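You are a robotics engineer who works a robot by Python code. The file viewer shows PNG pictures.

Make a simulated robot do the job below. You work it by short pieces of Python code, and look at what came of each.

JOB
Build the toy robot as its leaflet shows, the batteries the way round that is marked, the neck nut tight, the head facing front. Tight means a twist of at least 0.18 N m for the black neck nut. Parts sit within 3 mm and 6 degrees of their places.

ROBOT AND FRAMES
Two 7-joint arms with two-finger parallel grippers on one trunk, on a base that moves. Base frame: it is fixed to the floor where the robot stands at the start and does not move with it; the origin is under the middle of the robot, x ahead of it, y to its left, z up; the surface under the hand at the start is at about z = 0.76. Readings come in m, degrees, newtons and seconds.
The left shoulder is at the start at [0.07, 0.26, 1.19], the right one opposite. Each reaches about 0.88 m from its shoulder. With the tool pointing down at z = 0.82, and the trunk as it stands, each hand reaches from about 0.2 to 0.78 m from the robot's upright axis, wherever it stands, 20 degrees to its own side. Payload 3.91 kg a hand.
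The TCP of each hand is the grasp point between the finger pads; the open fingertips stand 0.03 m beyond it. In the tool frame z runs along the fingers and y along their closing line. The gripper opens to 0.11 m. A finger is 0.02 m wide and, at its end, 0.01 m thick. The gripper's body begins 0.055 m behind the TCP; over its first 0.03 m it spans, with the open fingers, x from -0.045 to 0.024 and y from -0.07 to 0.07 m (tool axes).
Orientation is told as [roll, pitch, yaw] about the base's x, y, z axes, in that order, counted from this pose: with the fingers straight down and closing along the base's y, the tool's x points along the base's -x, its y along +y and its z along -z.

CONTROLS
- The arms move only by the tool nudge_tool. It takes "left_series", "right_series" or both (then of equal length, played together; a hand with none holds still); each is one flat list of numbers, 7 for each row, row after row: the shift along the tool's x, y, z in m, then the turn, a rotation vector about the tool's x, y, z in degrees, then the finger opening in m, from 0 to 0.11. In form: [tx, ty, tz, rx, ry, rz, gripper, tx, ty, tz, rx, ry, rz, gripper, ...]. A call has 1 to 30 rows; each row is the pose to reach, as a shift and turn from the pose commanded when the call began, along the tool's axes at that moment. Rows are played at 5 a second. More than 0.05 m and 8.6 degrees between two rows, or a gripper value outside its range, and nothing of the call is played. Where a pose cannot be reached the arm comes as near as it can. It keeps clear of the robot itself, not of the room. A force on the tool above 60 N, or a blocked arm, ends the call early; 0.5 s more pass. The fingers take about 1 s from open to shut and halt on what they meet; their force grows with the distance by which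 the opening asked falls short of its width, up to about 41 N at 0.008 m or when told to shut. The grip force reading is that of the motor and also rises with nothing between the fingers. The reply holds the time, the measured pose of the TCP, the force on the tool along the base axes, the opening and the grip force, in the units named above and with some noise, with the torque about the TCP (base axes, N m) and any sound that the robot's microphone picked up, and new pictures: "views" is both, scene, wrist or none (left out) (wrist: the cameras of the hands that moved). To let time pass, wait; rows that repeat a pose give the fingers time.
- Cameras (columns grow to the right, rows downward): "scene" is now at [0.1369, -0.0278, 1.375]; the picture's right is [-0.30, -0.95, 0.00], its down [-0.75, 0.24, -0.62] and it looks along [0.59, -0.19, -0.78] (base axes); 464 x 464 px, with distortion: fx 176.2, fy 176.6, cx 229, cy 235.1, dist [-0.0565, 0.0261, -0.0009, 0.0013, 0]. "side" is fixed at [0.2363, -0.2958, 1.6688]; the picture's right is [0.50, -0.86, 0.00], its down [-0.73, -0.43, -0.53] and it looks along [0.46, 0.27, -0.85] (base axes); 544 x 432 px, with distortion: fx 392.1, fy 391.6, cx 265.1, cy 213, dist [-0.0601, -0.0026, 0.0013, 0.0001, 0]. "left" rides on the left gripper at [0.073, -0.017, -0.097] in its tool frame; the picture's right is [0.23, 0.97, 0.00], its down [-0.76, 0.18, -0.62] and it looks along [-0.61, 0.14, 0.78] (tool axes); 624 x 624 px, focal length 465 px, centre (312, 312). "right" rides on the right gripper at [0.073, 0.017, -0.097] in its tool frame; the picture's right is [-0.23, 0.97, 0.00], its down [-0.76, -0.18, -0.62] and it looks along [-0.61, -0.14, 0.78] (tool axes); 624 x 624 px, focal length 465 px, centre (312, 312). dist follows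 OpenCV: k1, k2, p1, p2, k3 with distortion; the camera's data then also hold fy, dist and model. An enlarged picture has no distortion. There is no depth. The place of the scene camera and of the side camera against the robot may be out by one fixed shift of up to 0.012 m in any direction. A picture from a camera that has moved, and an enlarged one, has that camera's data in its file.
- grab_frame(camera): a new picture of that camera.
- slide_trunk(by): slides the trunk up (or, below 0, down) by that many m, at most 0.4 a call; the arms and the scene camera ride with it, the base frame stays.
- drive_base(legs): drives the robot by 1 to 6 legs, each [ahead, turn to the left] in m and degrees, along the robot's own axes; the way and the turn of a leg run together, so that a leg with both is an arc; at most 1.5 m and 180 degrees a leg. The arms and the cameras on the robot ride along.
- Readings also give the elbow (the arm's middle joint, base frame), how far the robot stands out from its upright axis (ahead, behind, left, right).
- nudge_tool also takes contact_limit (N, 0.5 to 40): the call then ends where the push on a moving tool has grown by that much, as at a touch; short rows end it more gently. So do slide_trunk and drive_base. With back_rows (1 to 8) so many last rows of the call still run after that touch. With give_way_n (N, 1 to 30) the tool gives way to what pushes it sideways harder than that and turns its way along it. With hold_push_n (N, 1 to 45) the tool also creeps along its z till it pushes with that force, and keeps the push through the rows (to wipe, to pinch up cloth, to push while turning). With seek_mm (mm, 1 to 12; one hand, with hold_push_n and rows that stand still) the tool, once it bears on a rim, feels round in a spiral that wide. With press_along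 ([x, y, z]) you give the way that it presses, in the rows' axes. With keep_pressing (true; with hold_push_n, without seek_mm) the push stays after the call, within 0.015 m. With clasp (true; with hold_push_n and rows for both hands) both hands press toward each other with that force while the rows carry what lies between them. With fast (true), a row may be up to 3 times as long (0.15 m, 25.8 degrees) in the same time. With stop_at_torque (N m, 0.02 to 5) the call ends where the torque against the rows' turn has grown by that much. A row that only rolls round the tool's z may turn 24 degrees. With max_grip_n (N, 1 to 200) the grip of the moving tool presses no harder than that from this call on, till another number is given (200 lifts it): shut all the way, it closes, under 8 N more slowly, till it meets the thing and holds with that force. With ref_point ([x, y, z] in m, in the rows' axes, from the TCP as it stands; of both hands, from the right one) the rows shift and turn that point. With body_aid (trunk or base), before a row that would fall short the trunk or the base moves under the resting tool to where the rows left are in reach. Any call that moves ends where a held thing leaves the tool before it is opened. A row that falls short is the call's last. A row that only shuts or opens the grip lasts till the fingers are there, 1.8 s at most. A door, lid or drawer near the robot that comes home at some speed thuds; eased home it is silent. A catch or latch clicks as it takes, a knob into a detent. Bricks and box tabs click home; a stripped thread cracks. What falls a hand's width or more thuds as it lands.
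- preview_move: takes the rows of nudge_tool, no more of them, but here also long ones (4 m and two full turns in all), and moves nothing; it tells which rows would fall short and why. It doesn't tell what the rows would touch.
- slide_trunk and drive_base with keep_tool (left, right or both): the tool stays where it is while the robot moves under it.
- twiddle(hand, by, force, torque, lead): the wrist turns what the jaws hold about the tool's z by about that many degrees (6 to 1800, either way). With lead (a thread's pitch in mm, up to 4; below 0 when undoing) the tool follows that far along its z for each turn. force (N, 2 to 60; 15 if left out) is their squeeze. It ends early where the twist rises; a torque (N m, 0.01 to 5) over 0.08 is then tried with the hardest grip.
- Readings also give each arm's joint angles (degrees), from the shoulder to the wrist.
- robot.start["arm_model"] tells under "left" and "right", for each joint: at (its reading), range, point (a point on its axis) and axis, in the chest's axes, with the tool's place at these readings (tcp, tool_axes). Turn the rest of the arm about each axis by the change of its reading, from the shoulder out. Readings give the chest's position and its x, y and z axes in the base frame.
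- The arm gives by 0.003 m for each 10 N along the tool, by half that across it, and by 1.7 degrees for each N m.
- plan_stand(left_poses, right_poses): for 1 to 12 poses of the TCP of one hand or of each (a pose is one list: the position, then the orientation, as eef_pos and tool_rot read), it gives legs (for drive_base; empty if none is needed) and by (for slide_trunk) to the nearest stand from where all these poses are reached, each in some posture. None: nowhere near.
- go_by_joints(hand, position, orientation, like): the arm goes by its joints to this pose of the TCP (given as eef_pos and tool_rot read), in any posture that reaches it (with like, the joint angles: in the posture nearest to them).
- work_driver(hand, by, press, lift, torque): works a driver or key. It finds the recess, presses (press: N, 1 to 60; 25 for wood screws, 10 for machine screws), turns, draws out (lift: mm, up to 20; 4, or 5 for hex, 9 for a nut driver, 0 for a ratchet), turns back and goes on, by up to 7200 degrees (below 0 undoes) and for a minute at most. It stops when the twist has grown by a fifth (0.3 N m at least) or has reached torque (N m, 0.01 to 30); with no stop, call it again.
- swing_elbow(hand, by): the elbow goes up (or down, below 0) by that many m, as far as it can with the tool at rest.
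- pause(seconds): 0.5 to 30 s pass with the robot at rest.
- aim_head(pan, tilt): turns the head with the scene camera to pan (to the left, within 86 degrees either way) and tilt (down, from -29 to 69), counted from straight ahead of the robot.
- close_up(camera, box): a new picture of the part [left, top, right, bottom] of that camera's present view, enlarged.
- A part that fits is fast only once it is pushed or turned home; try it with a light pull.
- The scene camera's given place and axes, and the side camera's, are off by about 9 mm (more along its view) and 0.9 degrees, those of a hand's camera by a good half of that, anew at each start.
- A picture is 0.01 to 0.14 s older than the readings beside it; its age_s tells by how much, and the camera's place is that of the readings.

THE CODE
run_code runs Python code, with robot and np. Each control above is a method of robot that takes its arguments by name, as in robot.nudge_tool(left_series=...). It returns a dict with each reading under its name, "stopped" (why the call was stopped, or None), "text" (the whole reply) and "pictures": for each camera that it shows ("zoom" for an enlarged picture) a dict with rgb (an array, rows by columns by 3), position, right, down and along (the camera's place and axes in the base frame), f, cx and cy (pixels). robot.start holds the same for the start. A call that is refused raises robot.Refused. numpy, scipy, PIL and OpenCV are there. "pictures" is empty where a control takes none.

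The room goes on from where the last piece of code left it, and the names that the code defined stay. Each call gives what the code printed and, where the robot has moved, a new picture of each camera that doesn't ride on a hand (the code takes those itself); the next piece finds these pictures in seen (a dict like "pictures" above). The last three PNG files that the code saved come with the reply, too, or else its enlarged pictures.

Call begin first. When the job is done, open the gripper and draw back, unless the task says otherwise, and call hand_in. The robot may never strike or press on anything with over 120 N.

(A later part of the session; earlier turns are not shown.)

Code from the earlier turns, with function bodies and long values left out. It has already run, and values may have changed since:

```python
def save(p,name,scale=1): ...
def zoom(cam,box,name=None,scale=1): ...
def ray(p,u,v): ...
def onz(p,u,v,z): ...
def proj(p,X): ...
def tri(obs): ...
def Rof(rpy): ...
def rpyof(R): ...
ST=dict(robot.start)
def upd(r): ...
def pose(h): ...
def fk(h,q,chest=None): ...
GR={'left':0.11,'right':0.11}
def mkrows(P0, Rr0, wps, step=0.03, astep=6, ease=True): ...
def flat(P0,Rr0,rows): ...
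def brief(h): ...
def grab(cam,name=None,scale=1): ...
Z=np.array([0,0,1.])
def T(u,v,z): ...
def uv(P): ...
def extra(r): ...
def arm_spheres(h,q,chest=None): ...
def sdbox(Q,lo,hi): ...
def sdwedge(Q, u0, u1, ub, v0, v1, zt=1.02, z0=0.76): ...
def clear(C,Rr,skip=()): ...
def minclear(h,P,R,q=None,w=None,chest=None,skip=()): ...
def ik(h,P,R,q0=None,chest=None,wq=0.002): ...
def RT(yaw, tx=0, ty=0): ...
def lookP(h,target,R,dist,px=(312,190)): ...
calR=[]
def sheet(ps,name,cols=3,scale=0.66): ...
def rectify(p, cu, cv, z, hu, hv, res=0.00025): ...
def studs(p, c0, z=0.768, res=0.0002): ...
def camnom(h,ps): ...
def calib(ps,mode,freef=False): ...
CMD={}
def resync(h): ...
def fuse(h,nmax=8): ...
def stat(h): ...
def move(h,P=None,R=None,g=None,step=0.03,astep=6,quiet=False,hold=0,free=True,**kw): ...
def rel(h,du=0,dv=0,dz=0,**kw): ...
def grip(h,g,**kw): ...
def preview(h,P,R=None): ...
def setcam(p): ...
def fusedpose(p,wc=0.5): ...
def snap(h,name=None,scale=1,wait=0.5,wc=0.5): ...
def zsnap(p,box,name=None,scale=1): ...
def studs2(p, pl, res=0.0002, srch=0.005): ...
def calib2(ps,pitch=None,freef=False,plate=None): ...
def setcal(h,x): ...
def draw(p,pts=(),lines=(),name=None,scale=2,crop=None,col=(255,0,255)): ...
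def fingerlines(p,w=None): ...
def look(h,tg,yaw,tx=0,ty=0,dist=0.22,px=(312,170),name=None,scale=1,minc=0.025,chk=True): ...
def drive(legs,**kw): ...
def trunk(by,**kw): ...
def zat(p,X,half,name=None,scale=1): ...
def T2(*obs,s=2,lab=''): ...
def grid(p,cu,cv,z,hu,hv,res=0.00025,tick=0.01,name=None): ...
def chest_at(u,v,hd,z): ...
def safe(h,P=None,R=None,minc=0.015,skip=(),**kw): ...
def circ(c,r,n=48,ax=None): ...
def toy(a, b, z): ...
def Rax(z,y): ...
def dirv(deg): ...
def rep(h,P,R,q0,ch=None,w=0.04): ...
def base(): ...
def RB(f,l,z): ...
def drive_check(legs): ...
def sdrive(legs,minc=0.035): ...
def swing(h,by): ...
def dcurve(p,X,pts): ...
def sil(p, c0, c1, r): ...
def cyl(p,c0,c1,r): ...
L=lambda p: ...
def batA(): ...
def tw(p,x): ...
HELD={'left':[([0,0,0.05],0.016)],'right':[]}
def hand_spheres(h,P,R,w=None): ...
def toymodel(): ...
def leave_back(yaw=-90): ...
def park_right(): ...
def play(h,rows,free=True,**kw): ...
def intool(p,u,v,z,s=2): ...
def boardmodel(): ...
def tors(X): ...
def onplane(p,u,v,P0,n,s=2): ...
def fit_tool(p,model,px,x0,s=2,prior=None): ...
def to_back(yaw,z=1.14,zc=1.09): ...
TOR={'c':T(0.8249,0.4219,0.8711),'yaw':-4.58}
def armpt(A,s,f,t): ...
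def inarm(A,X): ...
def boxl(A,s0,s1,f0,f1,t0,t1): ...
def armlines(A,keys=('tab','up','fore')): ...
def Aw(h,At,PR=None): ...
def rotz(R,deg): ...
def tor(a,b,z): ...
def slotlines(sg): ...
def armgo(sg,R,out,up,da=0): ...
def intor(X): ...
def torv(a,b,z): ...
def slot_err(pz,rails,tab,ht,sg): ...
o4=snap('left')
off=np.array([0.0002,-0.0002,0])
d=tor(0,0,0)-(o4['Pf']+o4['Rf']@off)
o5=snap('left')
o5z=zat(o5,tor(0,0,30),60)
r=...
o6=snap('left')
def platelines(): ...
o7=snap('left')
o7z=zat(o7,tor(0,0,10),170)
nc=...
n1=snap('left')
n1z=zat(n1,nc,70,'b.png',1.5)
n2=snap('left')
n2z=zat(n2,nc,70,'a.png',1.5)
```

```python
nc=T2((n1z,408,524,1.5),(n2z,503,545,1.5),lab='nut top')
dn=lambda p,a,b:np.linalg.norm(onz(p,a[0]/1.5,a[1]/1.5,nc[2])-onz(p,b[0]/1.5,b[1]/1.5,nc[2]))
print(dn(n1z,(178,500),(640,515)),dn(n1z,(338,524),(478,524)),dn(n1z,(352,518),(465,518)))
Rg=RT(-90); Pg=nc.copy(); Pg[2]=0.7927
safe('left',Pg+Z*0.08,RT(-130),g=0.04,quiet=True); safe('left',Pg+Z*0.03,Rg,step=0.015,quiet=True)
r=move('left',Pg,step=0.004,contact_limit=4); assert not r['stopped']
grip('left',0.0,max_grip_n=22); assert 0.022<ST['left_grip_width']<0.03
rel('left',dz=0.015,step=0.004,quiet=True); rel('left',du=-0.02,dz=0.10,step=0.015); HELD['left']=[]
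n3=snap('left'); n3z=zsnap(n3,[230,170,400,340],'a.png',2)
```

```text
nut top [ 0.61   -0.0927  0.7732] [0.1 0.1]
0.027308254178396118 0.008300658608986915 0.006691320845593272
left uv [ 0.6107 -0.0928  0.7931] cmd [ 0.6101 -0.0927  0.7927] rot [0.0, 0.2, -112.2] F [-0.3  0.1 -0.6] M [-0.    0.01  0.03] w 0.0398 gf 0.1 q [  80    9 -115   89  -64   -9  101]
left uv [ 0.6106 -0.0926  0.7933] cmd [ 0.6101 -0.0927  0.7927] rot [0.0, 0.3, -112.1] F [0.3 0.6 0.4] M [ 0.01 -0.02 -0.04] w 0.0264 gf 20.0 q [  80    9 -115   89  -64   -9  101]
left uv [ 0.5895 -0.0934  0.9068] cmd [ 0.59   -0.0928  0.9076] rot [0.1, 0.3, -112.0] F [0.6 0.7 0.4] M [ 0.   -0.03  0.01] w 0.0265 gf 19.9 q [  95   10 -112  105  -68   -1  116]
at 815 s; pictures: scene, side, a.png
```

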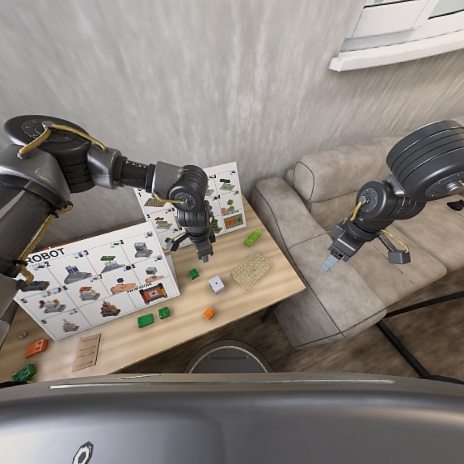

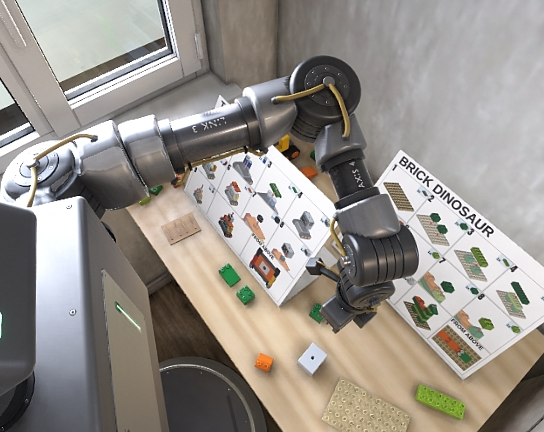

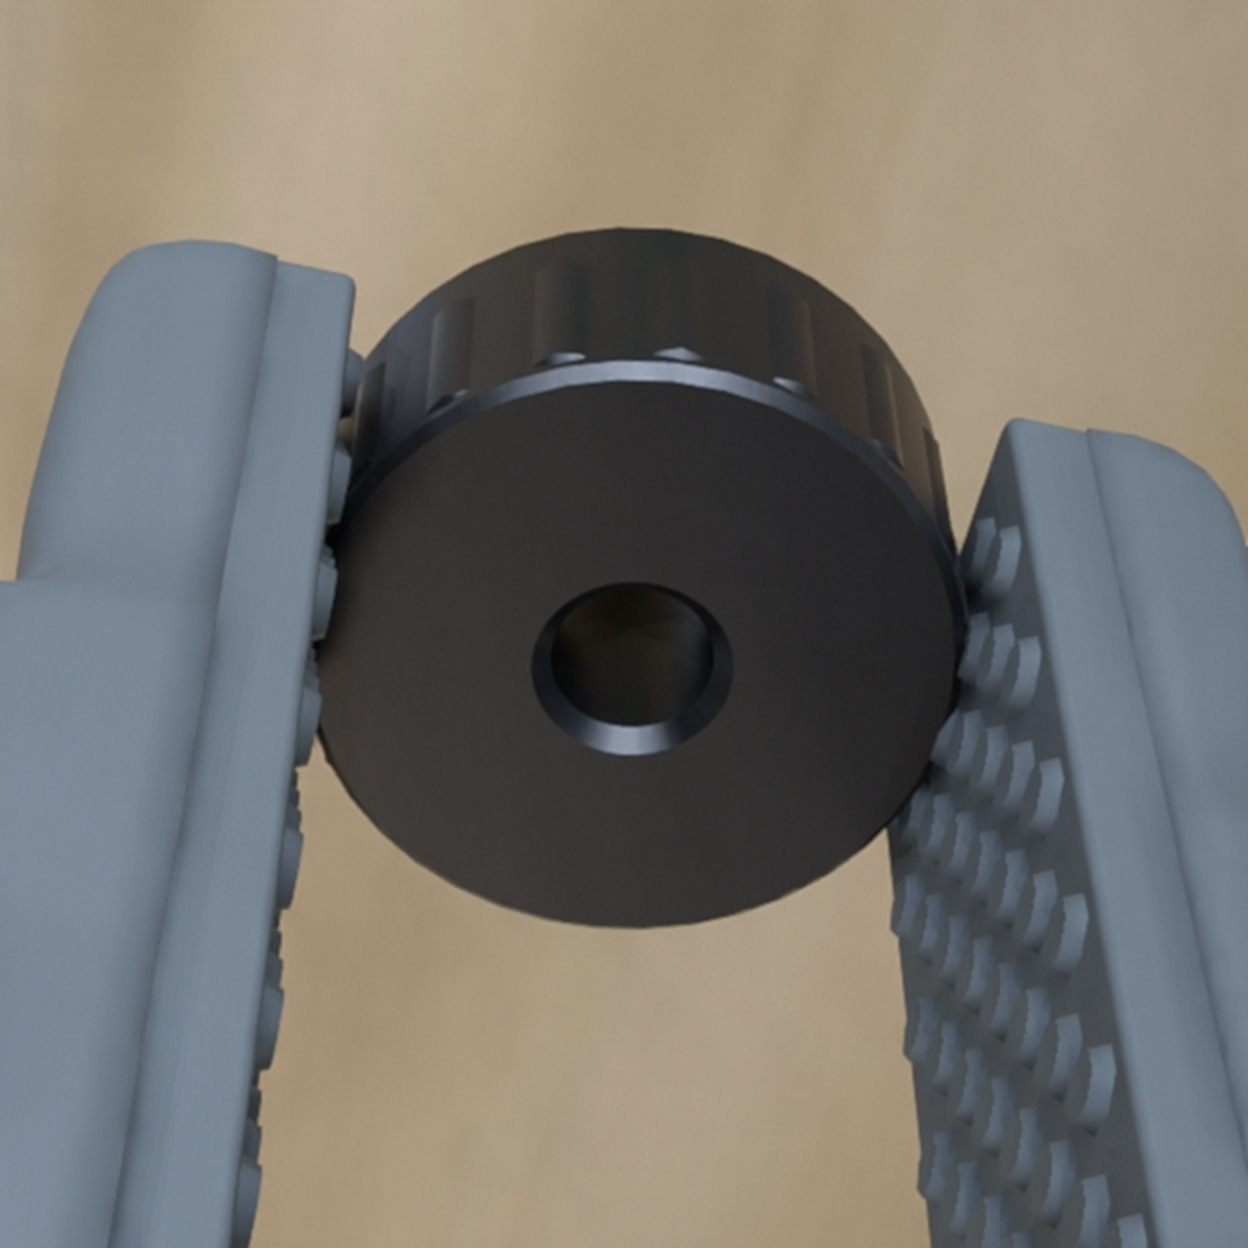

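```python
for zz in(0.0192,0.0200): print(intool(n3z,632,668,zz)*1000)
nct=intool(n3z,632,668,0.0197)
draw(n3z,lines=[circ(tw(n3,nct),0.0131),circ(tw(n3,nct+[0,0,0.012]),0.0135),circ(tw(n3,nct),0.00415)],name='a.png',scale=1.3)
safe('left',RB(0.43,0.10,1.08),RT(-115),step=0.02,astep=5,quiet=True)
sdrive([[0,-base()[2]]])
to_back(-90,z=1.13)
Rn=RT(-90)
safe('left',tor(0,-20,100),Rn,step=0.02)
safe('left',tor(0,-22,80),Rn,step=0.01,quiet=True)
n4=snap('left'); n4z=zat(n4,tor(0,-5,40),90); draw(n4z,lines=platelines(),name='b.png',scale=2);
```

```text
[-0.1796 -0.1396 19.2   ]
[-0.6746 -0.0193 20.    ]
{'lefthand': (0.108, 'toyleaf'), 'leftarm': (0.233, 'toyleaf'), 'righthand': (0.231, 'table'), 'rightarm': (0.378, 'toyleaf')} -> 0.133 -0.002 0.0
None  base uv [ 0.1351 -0.0012] head -0.6000000000000014
None  [0.1228, -0.0475, 1.3234] [-0.834, 0.106]
{'lefthand': (0.117, 'toyleaf'), 'leftarm': (0.221, 'back'), 'righthand': (0.222, 'dinoleaf'), 'rightarm': (0.28, 'back')} -> 0.278 -0.003 -0.6
None  base uv [0.2707 0.0001] head -0.6000000000000014
left uv [0.8221 0.4035 0.9711] cmd [0.8226 0.4026 0.9711] rot [-0.1, 0.0, -112.0] F [ 1.3 -0.  -0.7] M [0.01 0.03 0.02] w 0.0265 gf 19.9 q [  98   44 -124   87  -62    7   43]
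   planned clearance (0.04, 'hand toyleaf') now hand toyleaf 0.04 arm back 0.112
at 832 s; pictures: scene, side, a.png, b.png
```

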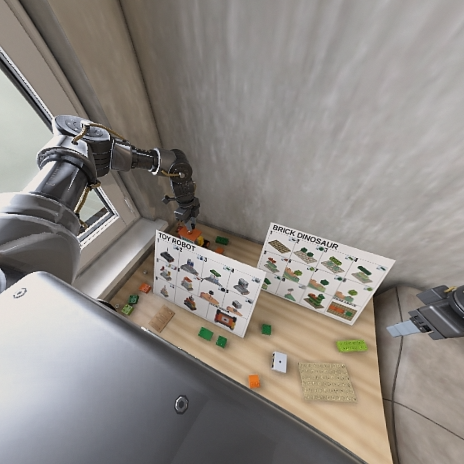

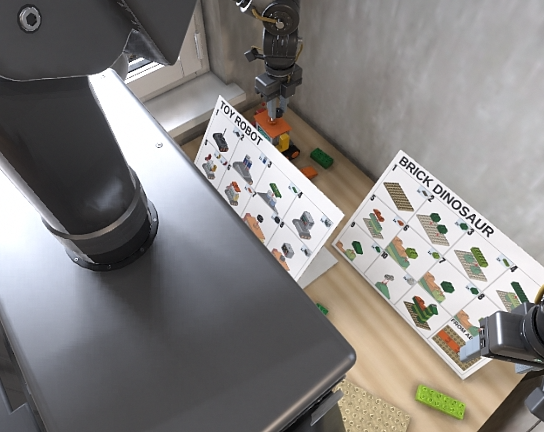

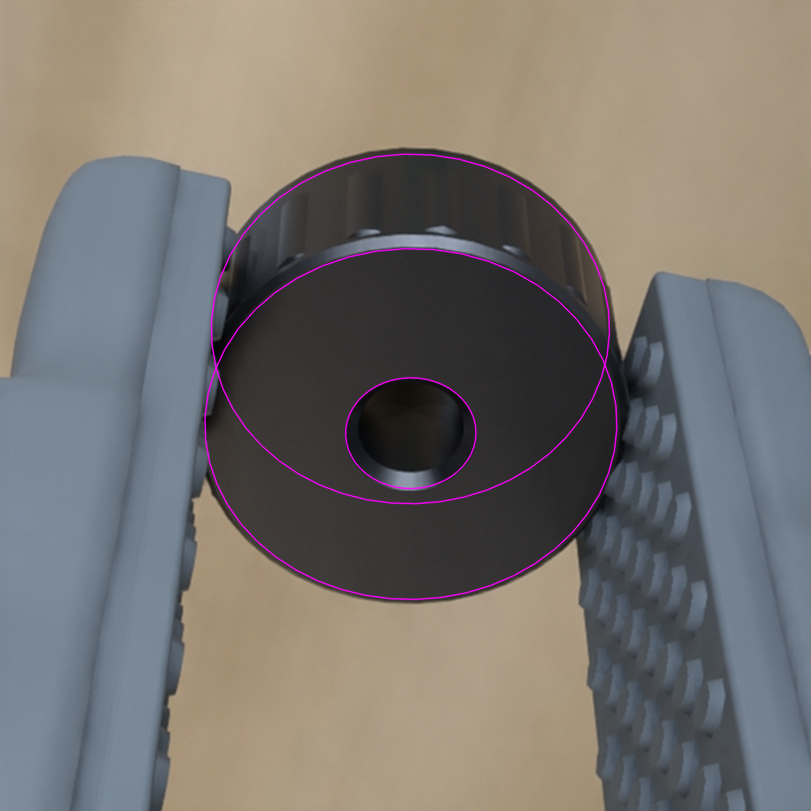

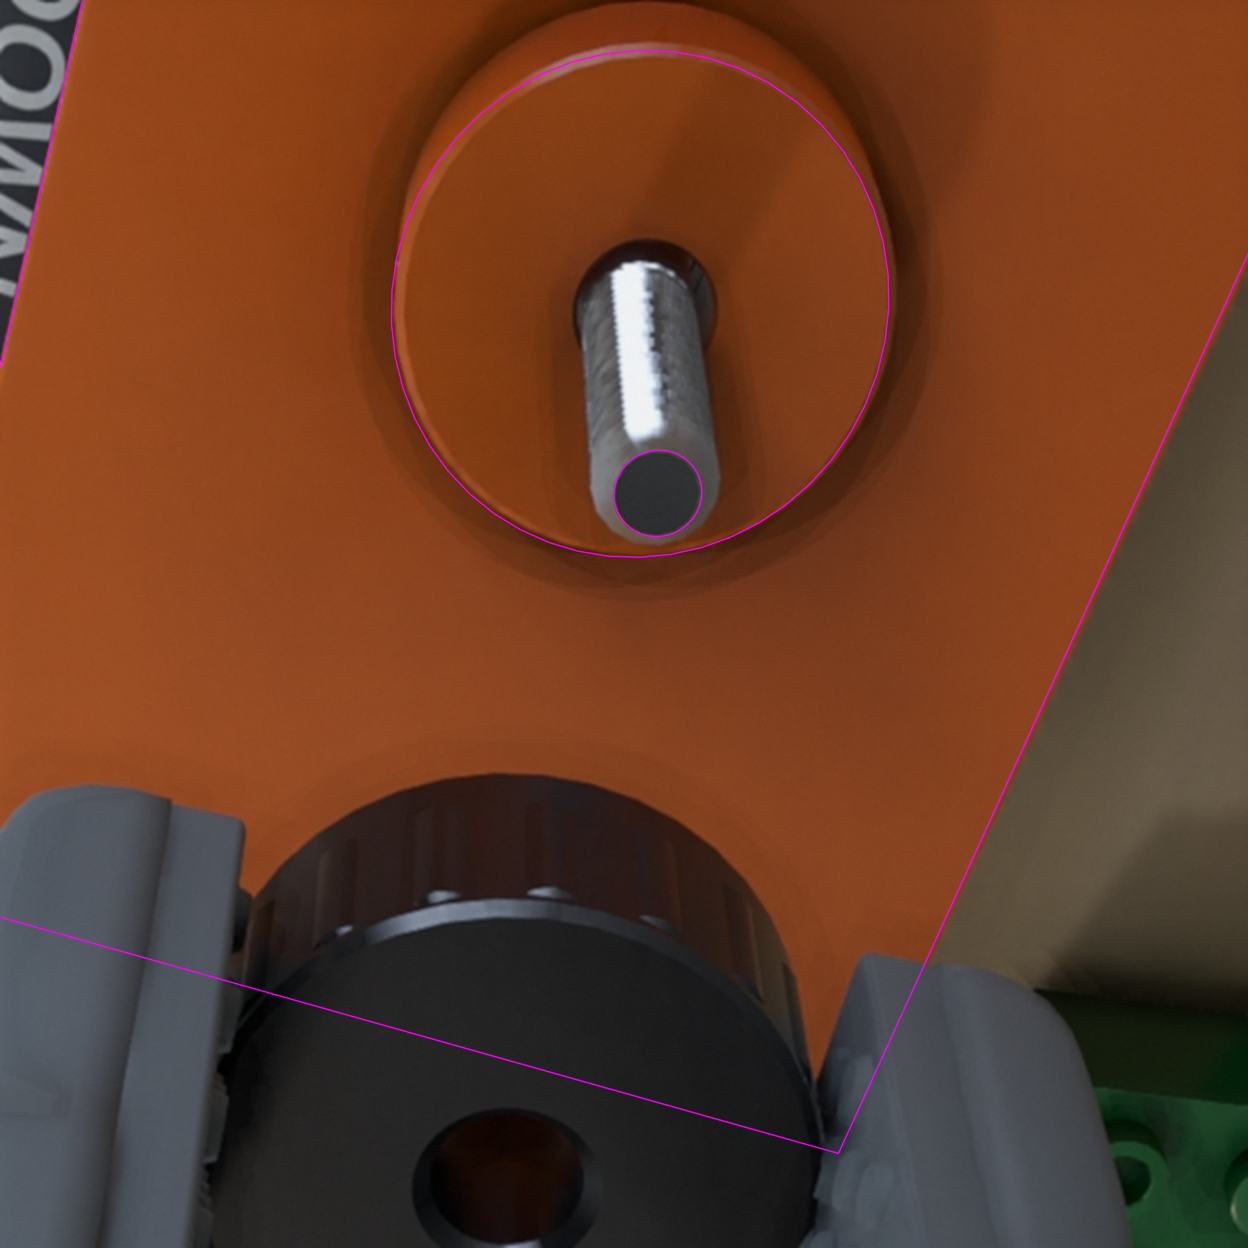

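```python
off=np.array([-0.0003,-0.0001,0]); d=tor(0,0,0)-(n4['Pf']+n4['Rf']@off); d[2]=0
move('left',CMD['left'][0]+d,step=0.008,quiet=True); print(intor(CMD['left'][0]))
rel('left',dz=-0.007,step=0.002,quiet=True)
r=rel('left',dz=-0.028,step=0.001,contact_limit=3); print(intor(CMD['left'][0]))
n5=snap('left'); n5z=zsnap(n5,[230,150,410,330],'a.png',1.5); zoom('side',[250,100,295,150],'b.png',1.5); print(stat('left'))
```

```text
[-0.1718  0.6912 80.32  ]
  >> stopped in row 28 (left hand): the force on the tool changed by as much as was asked; the commanded pose now lies on the row's line, as far along as the tool got
left uv [0.824  0.4225 0.9188] cmd [0.8244 0.4228 0.9188] rot [-0.1, 0.0, -111.9] F [-0.8 -0.5 -2.5] M [-0.04  0.02  0.01] w 0.0265 gf 20.1 q [  91   44 -124   80  -57    6   38]
[-0.188   0.6609 47.7   ]
left uv [0.824  0.4225 0.9188] cmd [0.8244 0.4228 0.9188] rot [-0.1, 0.0, -111.9] F [-1.4 -0.6 -2.6] M [-0.04 -0.03  0.01] w 0.0265 gf 20.1 q [  91   44 -124   80  -57    6   38]
at 841 s; pictures: scene, side, a.png, b.png
```

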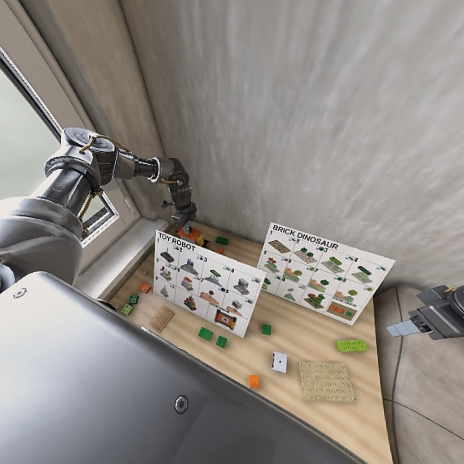

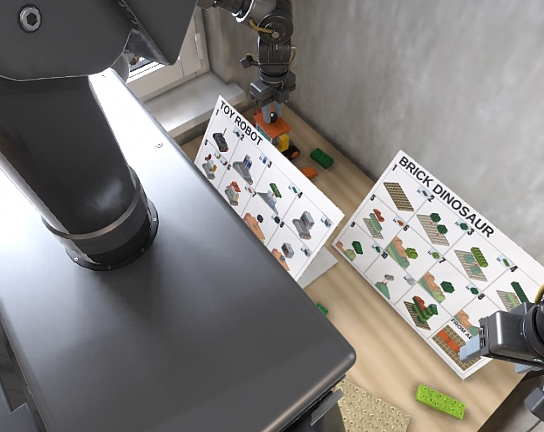

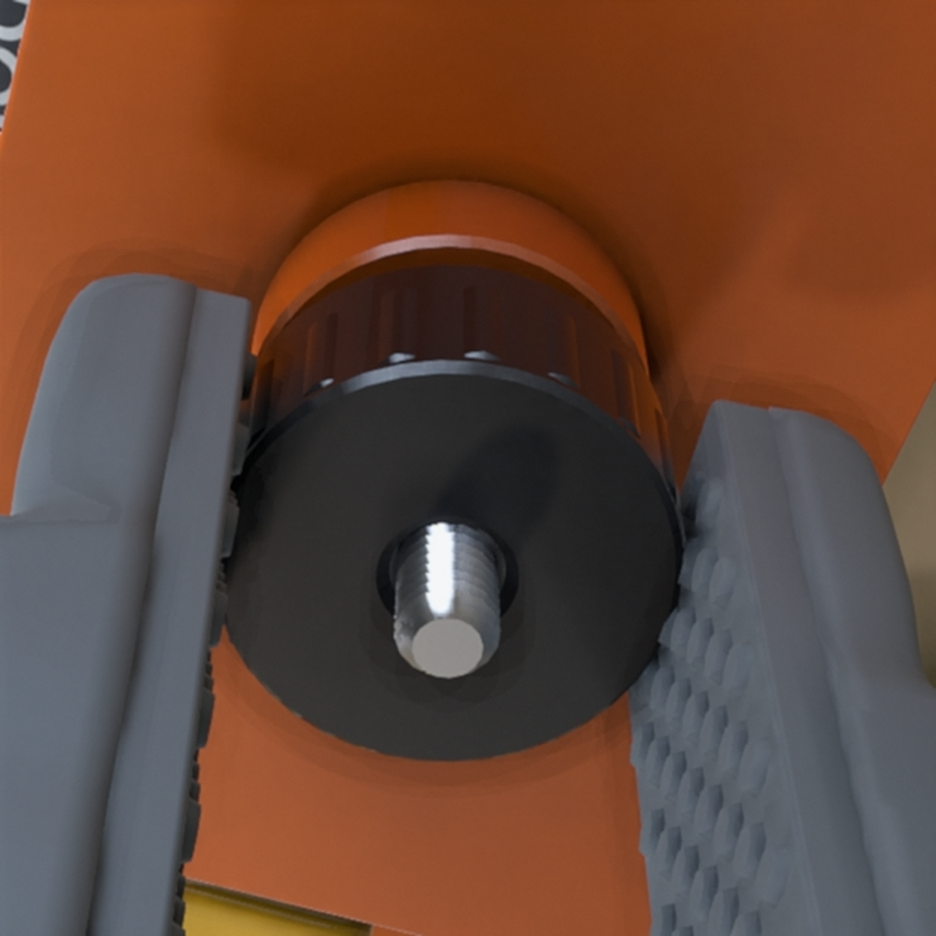

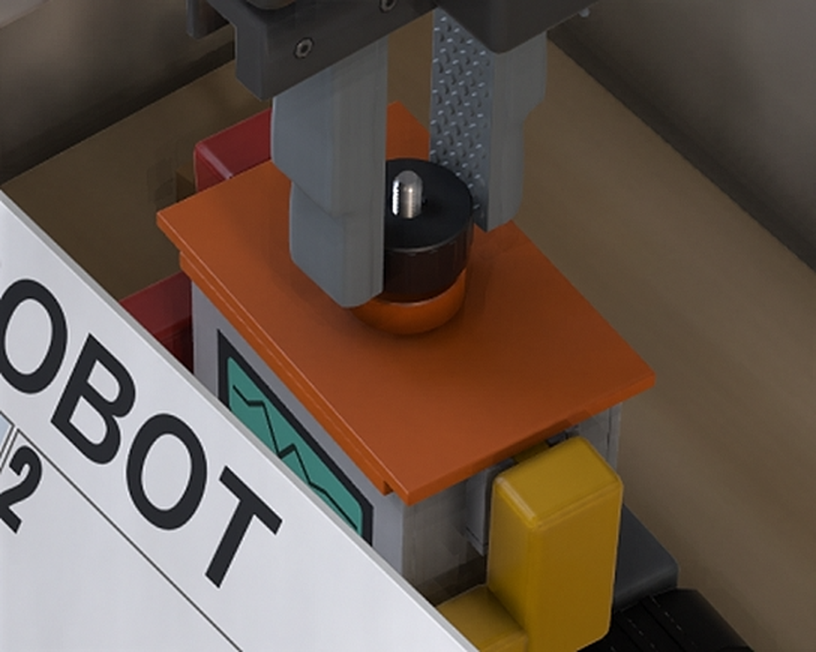

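```python
import inspect
stat('left')
p=snap('left','l0.png',1.5)
zoom('side',[250,100,295,150],'s0.png',1.5)
```

```text
at 842 s; pictures: scene, side, l0.png, s0.png
```

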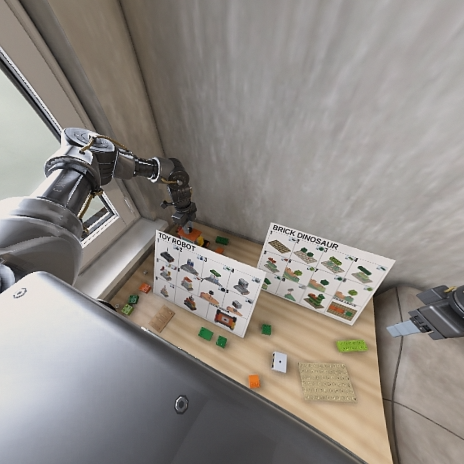

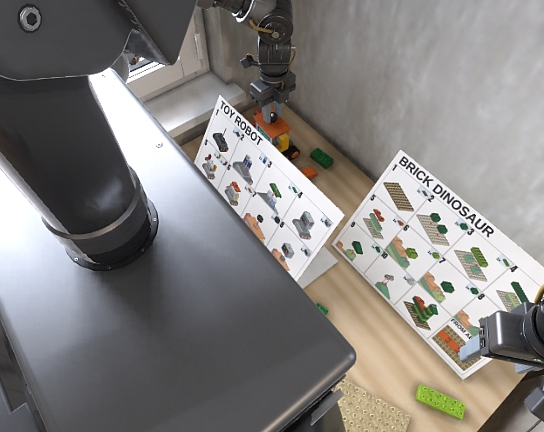

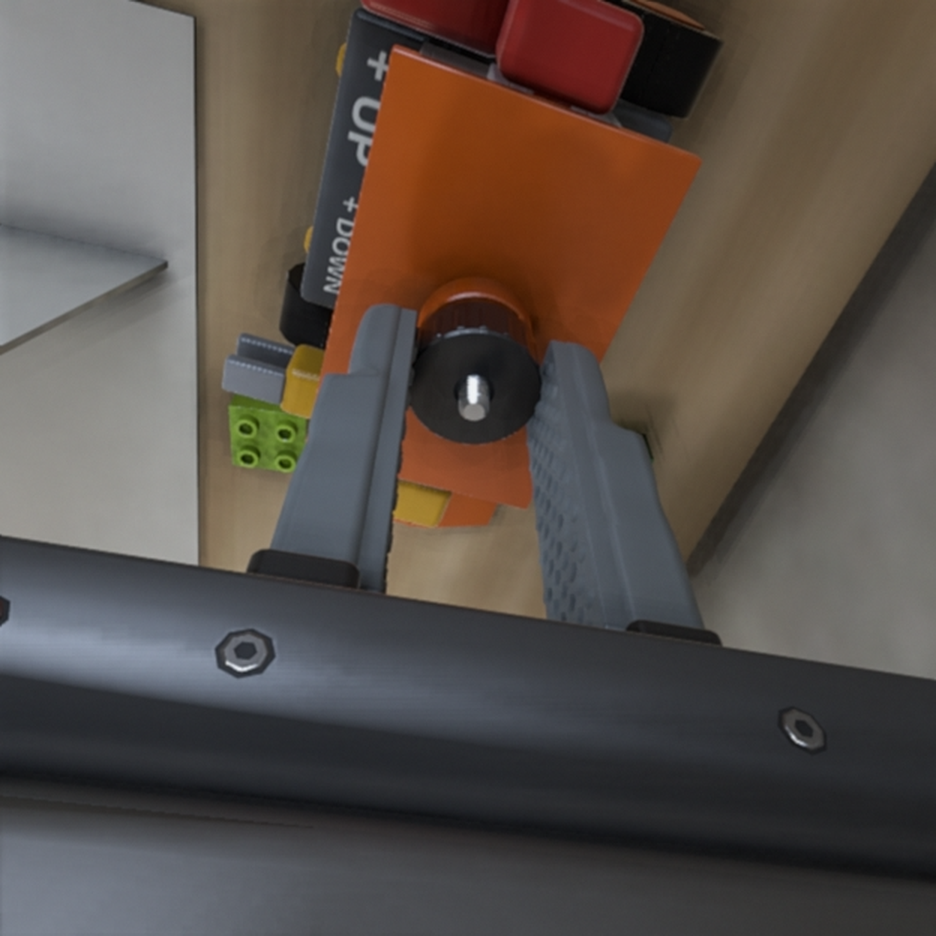

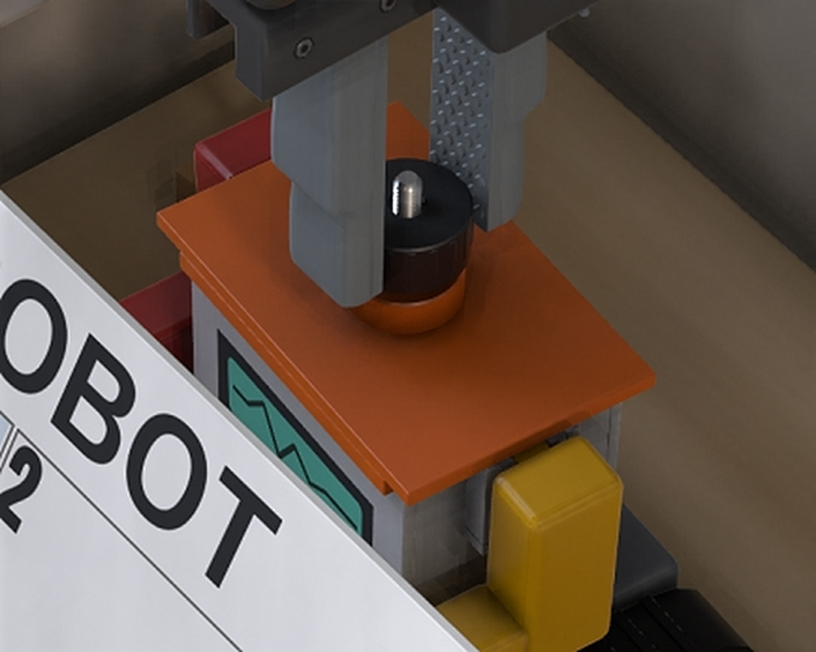

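```python
h='left'
print(stat(h)); print(HELD)
P0,R0=CMD[h]
q=np.array(ST['left_joint angles'],float)
for y in range(-60,-301,-20):
    q,e1,e2=ik(h,P0,RT(y),q)
    c=clear(*hand_spheres(h,P0,RT(y),0.036),()); k=sorted(c,key=c.get)[:3]
    print(y,np.round(q).astype(int),round(e1,4),[(a,round(c[a],3)) for a in k])
print([ (j['range']) for j in robot.start['arm_model']['left']['joints']] if 'joints' in robot.start['arm_model']['left'] else robot.start['arm_model']['left'].keys())
rows=mkrows(P0,R0,[(P0,RT(-180),0.0),(P0,RT(-270),0.0)],0.03,8)
print(len(rows),GR)
r=robot.preview_move(left_series=flat(P0,R0,rows)); print(r['text'])
```

```text
left uv [0.824  0.4225 0.9188] cmd [0.8244 0.4228 0.9188] rot [-0.1, 0.0, -111.9] F [-0.5 -0.9 -2.8] M [-0.   -0.02 -0.02] w 0.0265 gf 20.3 q [  91   44 -124   80  -57    6   38]
{'left': [], 'right': []}
-60 [  98   39 -142   82  -44   12  -36] 0.0046 [('back', 0.055), ('toyleaf', 0.058), ('sill', 0.107)]
-80 [ 100   38 -146   83  -41   13  -54] 0.0011 [('back', 0.05), ('toyleaf', 0.051), ('wall', 0.104)]
-100 [ 100   38 -146   83  -41   13  -74] 0.0012 [('toyleaf', 0.036), ('back', 0.055), ('wall', 0.101)]
-120 [ 100   38 -146   83  -41   13  -94] 0.0012 [('toyleaf', 0.029), ('back', 0.068), ('wall', 0.106)]
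-140 [ 100   38 -146   83  -41   13 -114] 0.0012 [('toyleaf', 0.03), ('back', 0.084), ('wall', 0.118)]
-160 [ 100   38 -146   83  -41   13 -134] 0.0012 [('toyleaf', 0.037), ('back', 0.084), ('sill', 0.125)]
-180 [ 100   38 -146   83  -41   13 -154] 0.0012 [('toyleaf', 0.037), ('back', 0.077), ('wall', 0.117)]
-200 [ 100   37 -146   84  -41   11 -171] 4.3171 [('toyleaf', 0.044), ('back', 0.078), ('wall', 0.104)]
-220 [ 101   34 -146   92  -45    1 -171] 29.4529 [('toyleaf', 0.023), ('back', 0.087), ('wall', 0.101)]
-240 [ 101   29 -146  100  -51  -12 -171] 54.571 [('toyleaf', 0.009), ('back', 0.103), ('wall', 0.106)]
-260 [  99   24 -146  110  -62  -28 -171] 78.7436 [('toyleaf', 0.004), ('back', 0.099), ('sill', 0.107)]
-280 [  93   21 -146  120  -79  -48 -171] 100.0795 [('toyleaf', 0.009), ('back', 0.084), ('sill', 0.109)]
-300 [  91   20 -146  125  -83  -54 -171] 120.4428 [('toyleaf', 0.026), ('back', 0.077), ('wall', 0.108)]
dict_keys(['at', 'range', 'point', 'axis', 'slides', 'tcp', 'tool_axes'])
32 {'left': 0.0, 'right': 0.07}
Traceback (most recent call last):
  File "code101", line 12, in <module>
    r=robot.preview_move(left_series=flat(P0,R0,rows)); print(r['text'])
Refused: series must be a list of 7 to 210 entries
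at 842 s; pictures: none, as the robot has not moved
```

```python
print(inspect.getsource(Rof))
R0=np.diag([-1.,1,-1])
print(np.round(RT(-90),3),np.round(CMD['left'][1],3),np.round(pose('left')[1],3))
import re
users=[n for n,f in list(globals().items()) if inspect.isfunction(f) and f.__module__==Rof.__module__ and any(x in f.__code__.co_names for x in('P0','R0','q','c','k','y','rows','h','p','e1','e2','f','r'))]
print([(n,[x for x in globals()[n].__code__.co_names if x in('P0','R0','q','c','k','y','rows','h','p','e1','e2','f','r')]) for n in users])
Pn,Rn=CMD[h]
q=np.array(ST['left_joint angles'],float)
for y in range(-60,-301,-20):
    q,e1,e2=ik(h,Pn,RT(y),q)
    c=clear(*hand_spheres(h,Pn,RT(y),0.036),()); k=sorted(c,key=c.get)[:3]
    print(y,np.round(q).astype(int),round(e1,4),[(a,round(c[a],3)) for a in k])
print(robot.start['arm_model']['left']['range'])
rows=mkrows(Pn,Rn,[(Pn,RT(-180),0.0),(Pn,RT(-270),0.0)],0.03,8)
print(len(rows),GR)
r=robot.preview_move(left_series=flat(Pn,Rn,rows)); print(r['text'])
```

```text
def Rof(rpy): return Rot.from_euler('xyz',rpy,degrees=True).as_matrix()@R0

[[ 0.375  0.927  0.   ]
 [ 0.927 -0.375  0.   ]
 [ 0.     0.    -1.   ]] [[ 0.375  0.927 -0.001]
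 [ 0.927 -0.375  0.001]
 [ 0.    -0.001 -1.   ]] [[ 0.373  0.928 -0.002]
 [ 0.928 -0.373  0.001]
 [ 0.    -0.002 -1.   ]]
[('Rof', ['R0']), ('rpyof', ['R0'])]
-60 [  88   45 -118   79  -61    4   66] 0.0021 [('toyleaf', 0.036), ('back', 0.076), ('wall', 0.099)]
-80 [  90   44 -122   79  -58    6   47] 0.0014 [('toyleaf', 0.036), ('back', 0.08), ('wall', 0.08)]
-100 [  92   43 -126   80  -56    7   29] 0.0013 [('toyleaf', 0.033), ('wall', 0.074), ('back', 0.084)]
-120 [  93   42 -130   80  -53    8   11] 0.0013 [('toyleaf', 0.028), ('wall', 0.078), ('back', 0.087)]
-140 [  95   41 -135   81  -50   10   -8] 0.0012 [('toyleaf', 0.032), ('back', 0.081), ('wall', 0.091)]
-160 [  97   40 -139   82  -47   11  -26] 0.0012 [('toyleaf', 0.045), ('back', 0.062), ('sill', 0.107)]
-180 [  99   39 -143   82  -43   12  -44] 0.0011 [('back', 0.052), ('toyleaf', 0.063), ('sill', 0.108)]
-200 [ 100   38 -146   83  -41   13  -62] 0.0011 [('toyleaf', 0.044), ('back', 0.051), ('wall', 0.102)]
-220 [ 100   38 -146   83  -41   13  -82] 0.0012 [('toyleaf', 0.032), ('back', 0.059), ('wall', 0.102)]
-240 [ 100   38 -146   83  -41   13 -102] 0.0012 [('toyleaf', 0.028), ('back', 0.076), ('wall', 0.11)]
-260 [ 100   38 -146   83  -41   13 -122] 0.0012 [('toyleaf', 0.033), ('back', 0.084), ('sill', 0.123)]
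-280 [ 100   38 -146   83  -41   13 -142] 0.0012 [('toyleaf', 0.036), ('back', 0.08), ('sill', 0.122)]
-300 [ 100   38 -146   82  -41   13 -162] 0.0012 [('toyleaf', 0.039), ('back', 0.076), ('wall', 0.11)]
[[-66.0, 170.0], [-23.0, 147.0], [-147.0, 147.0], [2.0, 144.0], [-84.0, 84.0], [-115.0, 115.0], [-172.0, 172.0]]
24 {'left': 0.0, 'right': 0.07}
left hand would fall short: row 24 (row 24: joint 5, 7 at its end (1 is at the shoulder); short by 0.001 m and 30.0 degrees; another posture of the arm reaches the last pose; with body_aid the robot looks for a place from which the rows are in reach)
at 842 s; pictures: scene, side
```

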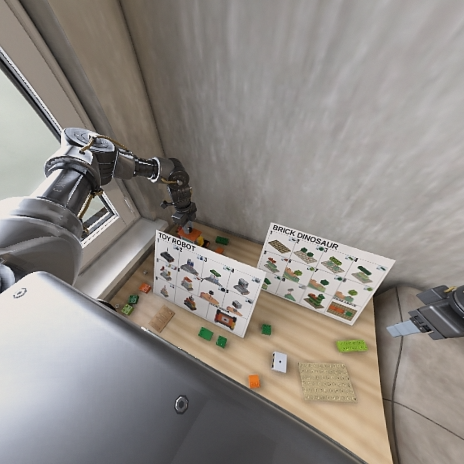

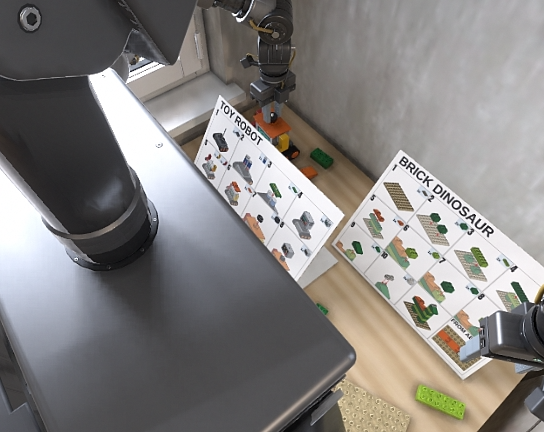

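```python
h='left'
NUTP=CMD[h][0].copy(); NY=-90.0; NTURN=0.0
def fm(h='left',s=0.5):
    r=upd(robot.pause(seconds=s)); return np.round(uv(ST[h+'_ft_force']),1),np.round(uv(ST[h+'_moment']),3)
print(fm(s=1.0))
for i in range(5):
    y=NY-30; NUTP=NUTP-Z*0.001*30/360
    r=move(h,NUTP,RT(y),astep=10,quiet=True,stop_at_torque=0.12,free=False)
    NY=y; NTURN+=30
    print(y,fm(),uv(pose(h)[0]),ST['left_grip_width'],r['stopped'])
    if r['stopped']: break
p=snap('left','l0.png',1.2)
zoom('side',[250,100,295,150],'s0.png',1.5)
```

```text
(array([-0.7, -0.6, -2.9]), array([-0.002, -0.022,  0.01 ]))
-120.0 (array([ 0.8, -2.4, -1.6]), array([ 0.013,  0.048, -0.03 ])) [0.825  0.4225 0.9187] 0.0265 None
-150.0 (array([-1.1, -2.8,  0. ]), array([0.126, 0.062, 0.02 ])) [0.824  0.4221 0.9179] 0.0265 None
-180.0 (array([-0.4, -1.7, -2.3]), array([-0.069, -0.017,  0.   ])) [0.8242 0.4226 0.9177] 0.0265 None
-210.0 (array([-0.9, -1.2, -2.6]), array([0.002, 0.022, 0.   ])) [0.8235 0.4234 0.9184] 0.0265 None
-240.0 (array([-1.5, -1.1, -3.4]), array([ 0.022, -0.002, -0.01 ])) [0.8232 0.4235 0.9183] 0.0265 None
at 851 s; pictures: scene, side, l0.png, s0.png
```

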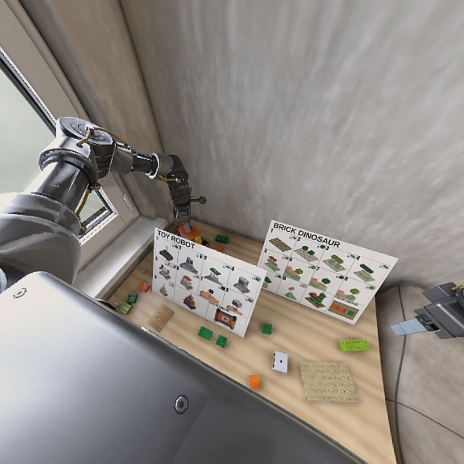

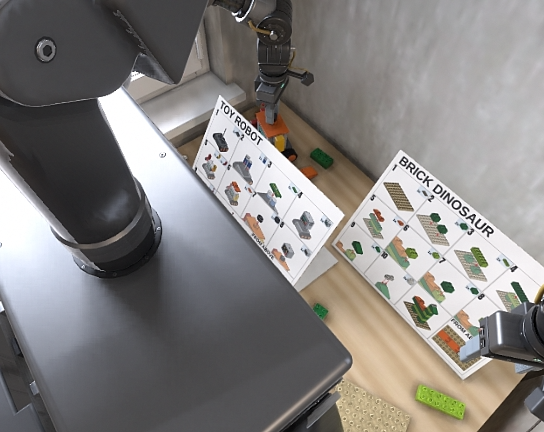

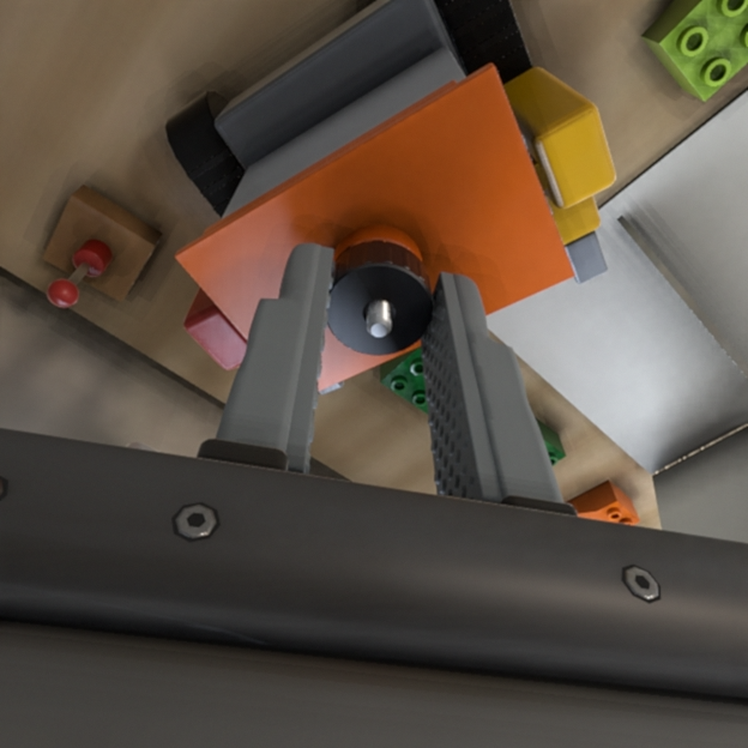

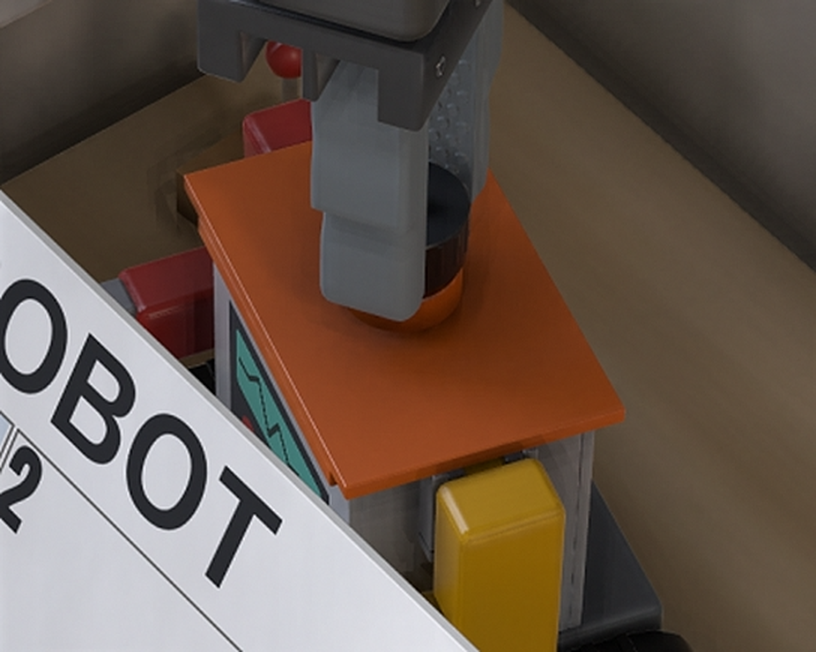

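```python
print(TOR)
# plate corners in the last picture (scale 1.2)
for nm,(a,b) in dict(A=(176,256),B=(493,64),C=(573,278)).items():
    X=onz(p,a/1.2,b/1.2,TOR['c'][2]+0.003); print(nm,uv(X),intor(X))
```

```text
{'c': array([0.9226, 0.0825, 0.8711]), 'yaw': -4.58}
A [0.8679 0.4606 0.8741] [40.1748 41.8086  3.    ]
B [0.8401 0.368  0.8741] [ 19.8842 -52.6929   3.    ]
C [0.7798 0.3873 0.8741] [-41.7475 -38.3059   3.    ]
at 851 s; pictures: none, as the robot has not moved
```

```python
h='left'
r=move(h,CMD[h][0]-Z*0.001,quiet=True,free=False); print(fm())
r=grip(h,0.038); print(fm())
r=move(h,None,RT(-100),astep=12,free=True)
p1=snap('left','l0.png',1.5)
zoom('side',[250,100,295,150],'s0.png',1.5)
```

```text
(array([-0.1, -0.1, -0.1]), array([ 0.041,  0.006, -0.01 ]))
left uv [0.8236 0.4237 0.918 ] cmd [0.8244 0.4228 0.9174] rot [0.2, 0.0, 98.3] F [ 0.6  0.4 -0.1] M [ 0.06 -0.02  0.  ] w 0.0382 gf 0.0 q [  93   44 -127   81  -56    8 -110]
(array([ 0.1, -0.5,  0.2]), array([0.028, 0.011, 0.   ]))
left uv [0.8241 0.4229 0.918 ] cmd [0.8243 0.4228 0.9175] rot [0.3, 0.1, -121.8] F [ 0.3 -0.1  0.2] M [0.01 0.02 0.01] w 0.0382 gf 0.0 q [  80   47 -100   77  -71   -3   21]
at 857 s; pictures: scene, side, l0.png, s0.png
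```

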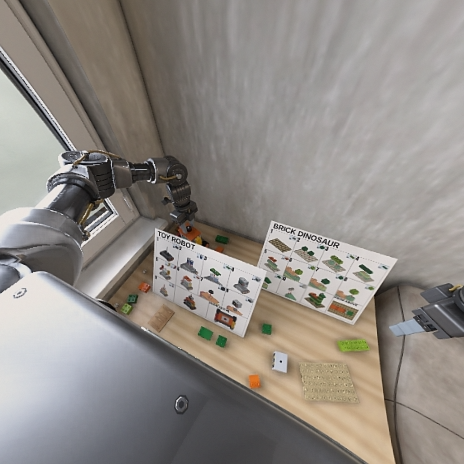

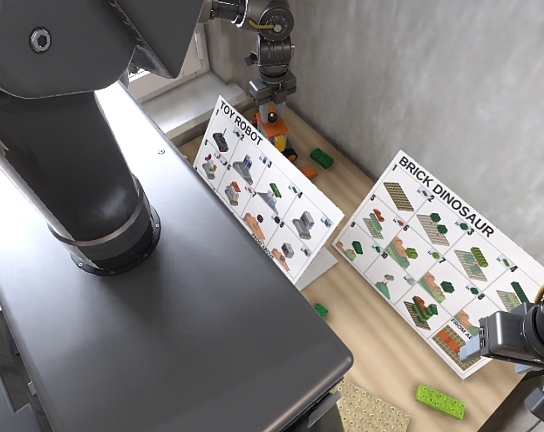

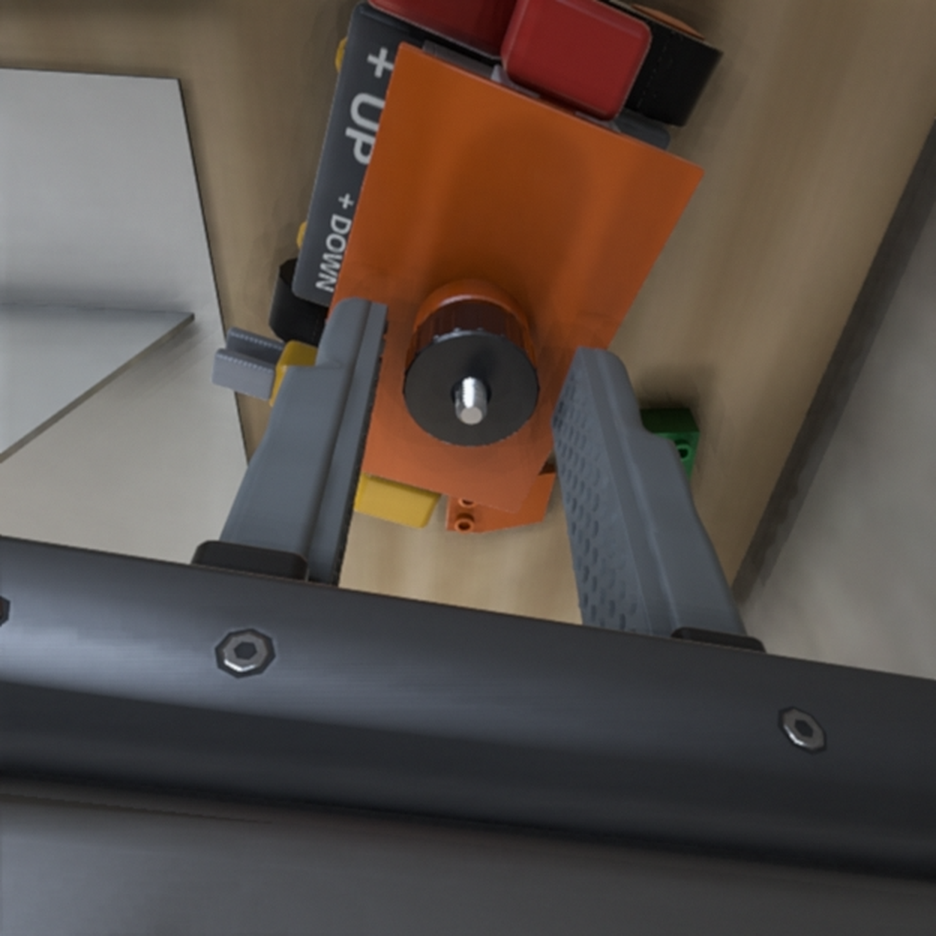

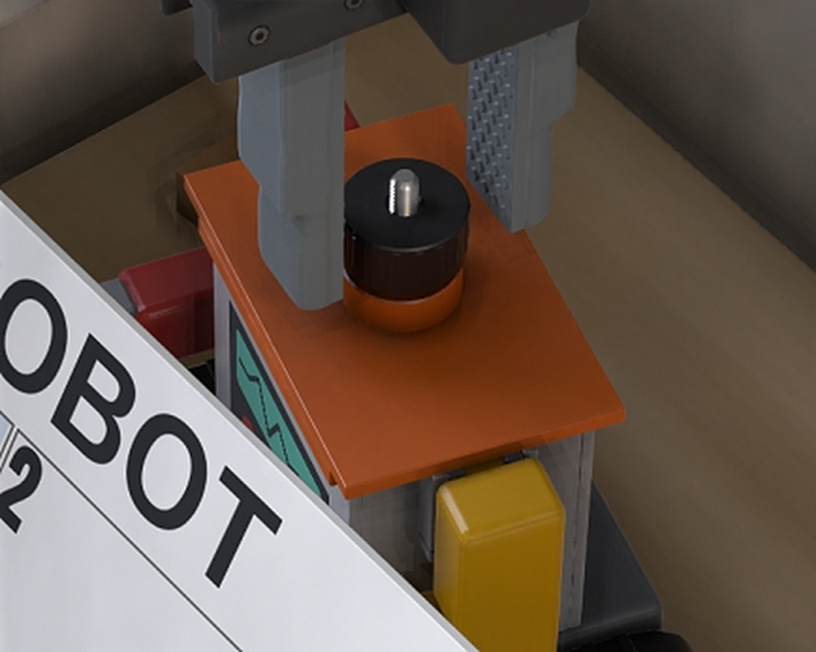

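```python
from scipy.optimize import least_squares
TOR0=dict(TOR)
def fit_tor(obs,upd_=True):
    # obs: (p,u,v,scale,(a,b,z))
    c0=TOR['c'].copy(); y0=TOR['yaw']
    def res(x):
        out=[]
        for p,u,v,s,(a,b,z) in obs:
            X=c0+T(x[0]/1000,x[1]/1000,0)+(dirv(y0+x[2])*a+dirv(y0+x[2]+90)*b+Z*z)/1000
            out+=list(proj(p,X)[0]-np.array([u,v])/s)
        return out
    s=least_squares(res,[0,0,0]); print('shift',np.round(s.x,2),'res',np.round(s.fun,1))
    if upd_: TOR['c']=c0+T(s.x[0]/1000,s.x[1]/1000,0); TOR['yaw']=y0+s.x[2]
    print(uv(TOR['c']),TOR['yaw'])
fit_tor([(p1,401,43,1.5,(-31.2,48.8,3)),(p1,703,171,1.5,(31.2,48.8,3)),(p1,472,409,1.5,(0,0,36.6))])
draw(p1,lines=platelines()+[circ(tor(0,0,27.5),0.0135)],name='d.png',scale=3,crop=(180,10,500,360))
print(minclear('left',*CMD['left'],ST['left_joint angles']), uv(ST['left_elbow']) if 'left_elbow' in ST else [k for k in ST])
```

```text
shift [ -1.67   1.39 -12.64] res [-0.1 -1.   1.4 -0.9 -1.2  3. ]
[0.8228 0.4235 0.8711] -17.223785826255046
hand toyleaf 0.032 arm toyleaf 0.092 [0.6212 0.5147 1.2597]
at 857 s; pictures: d.png
```

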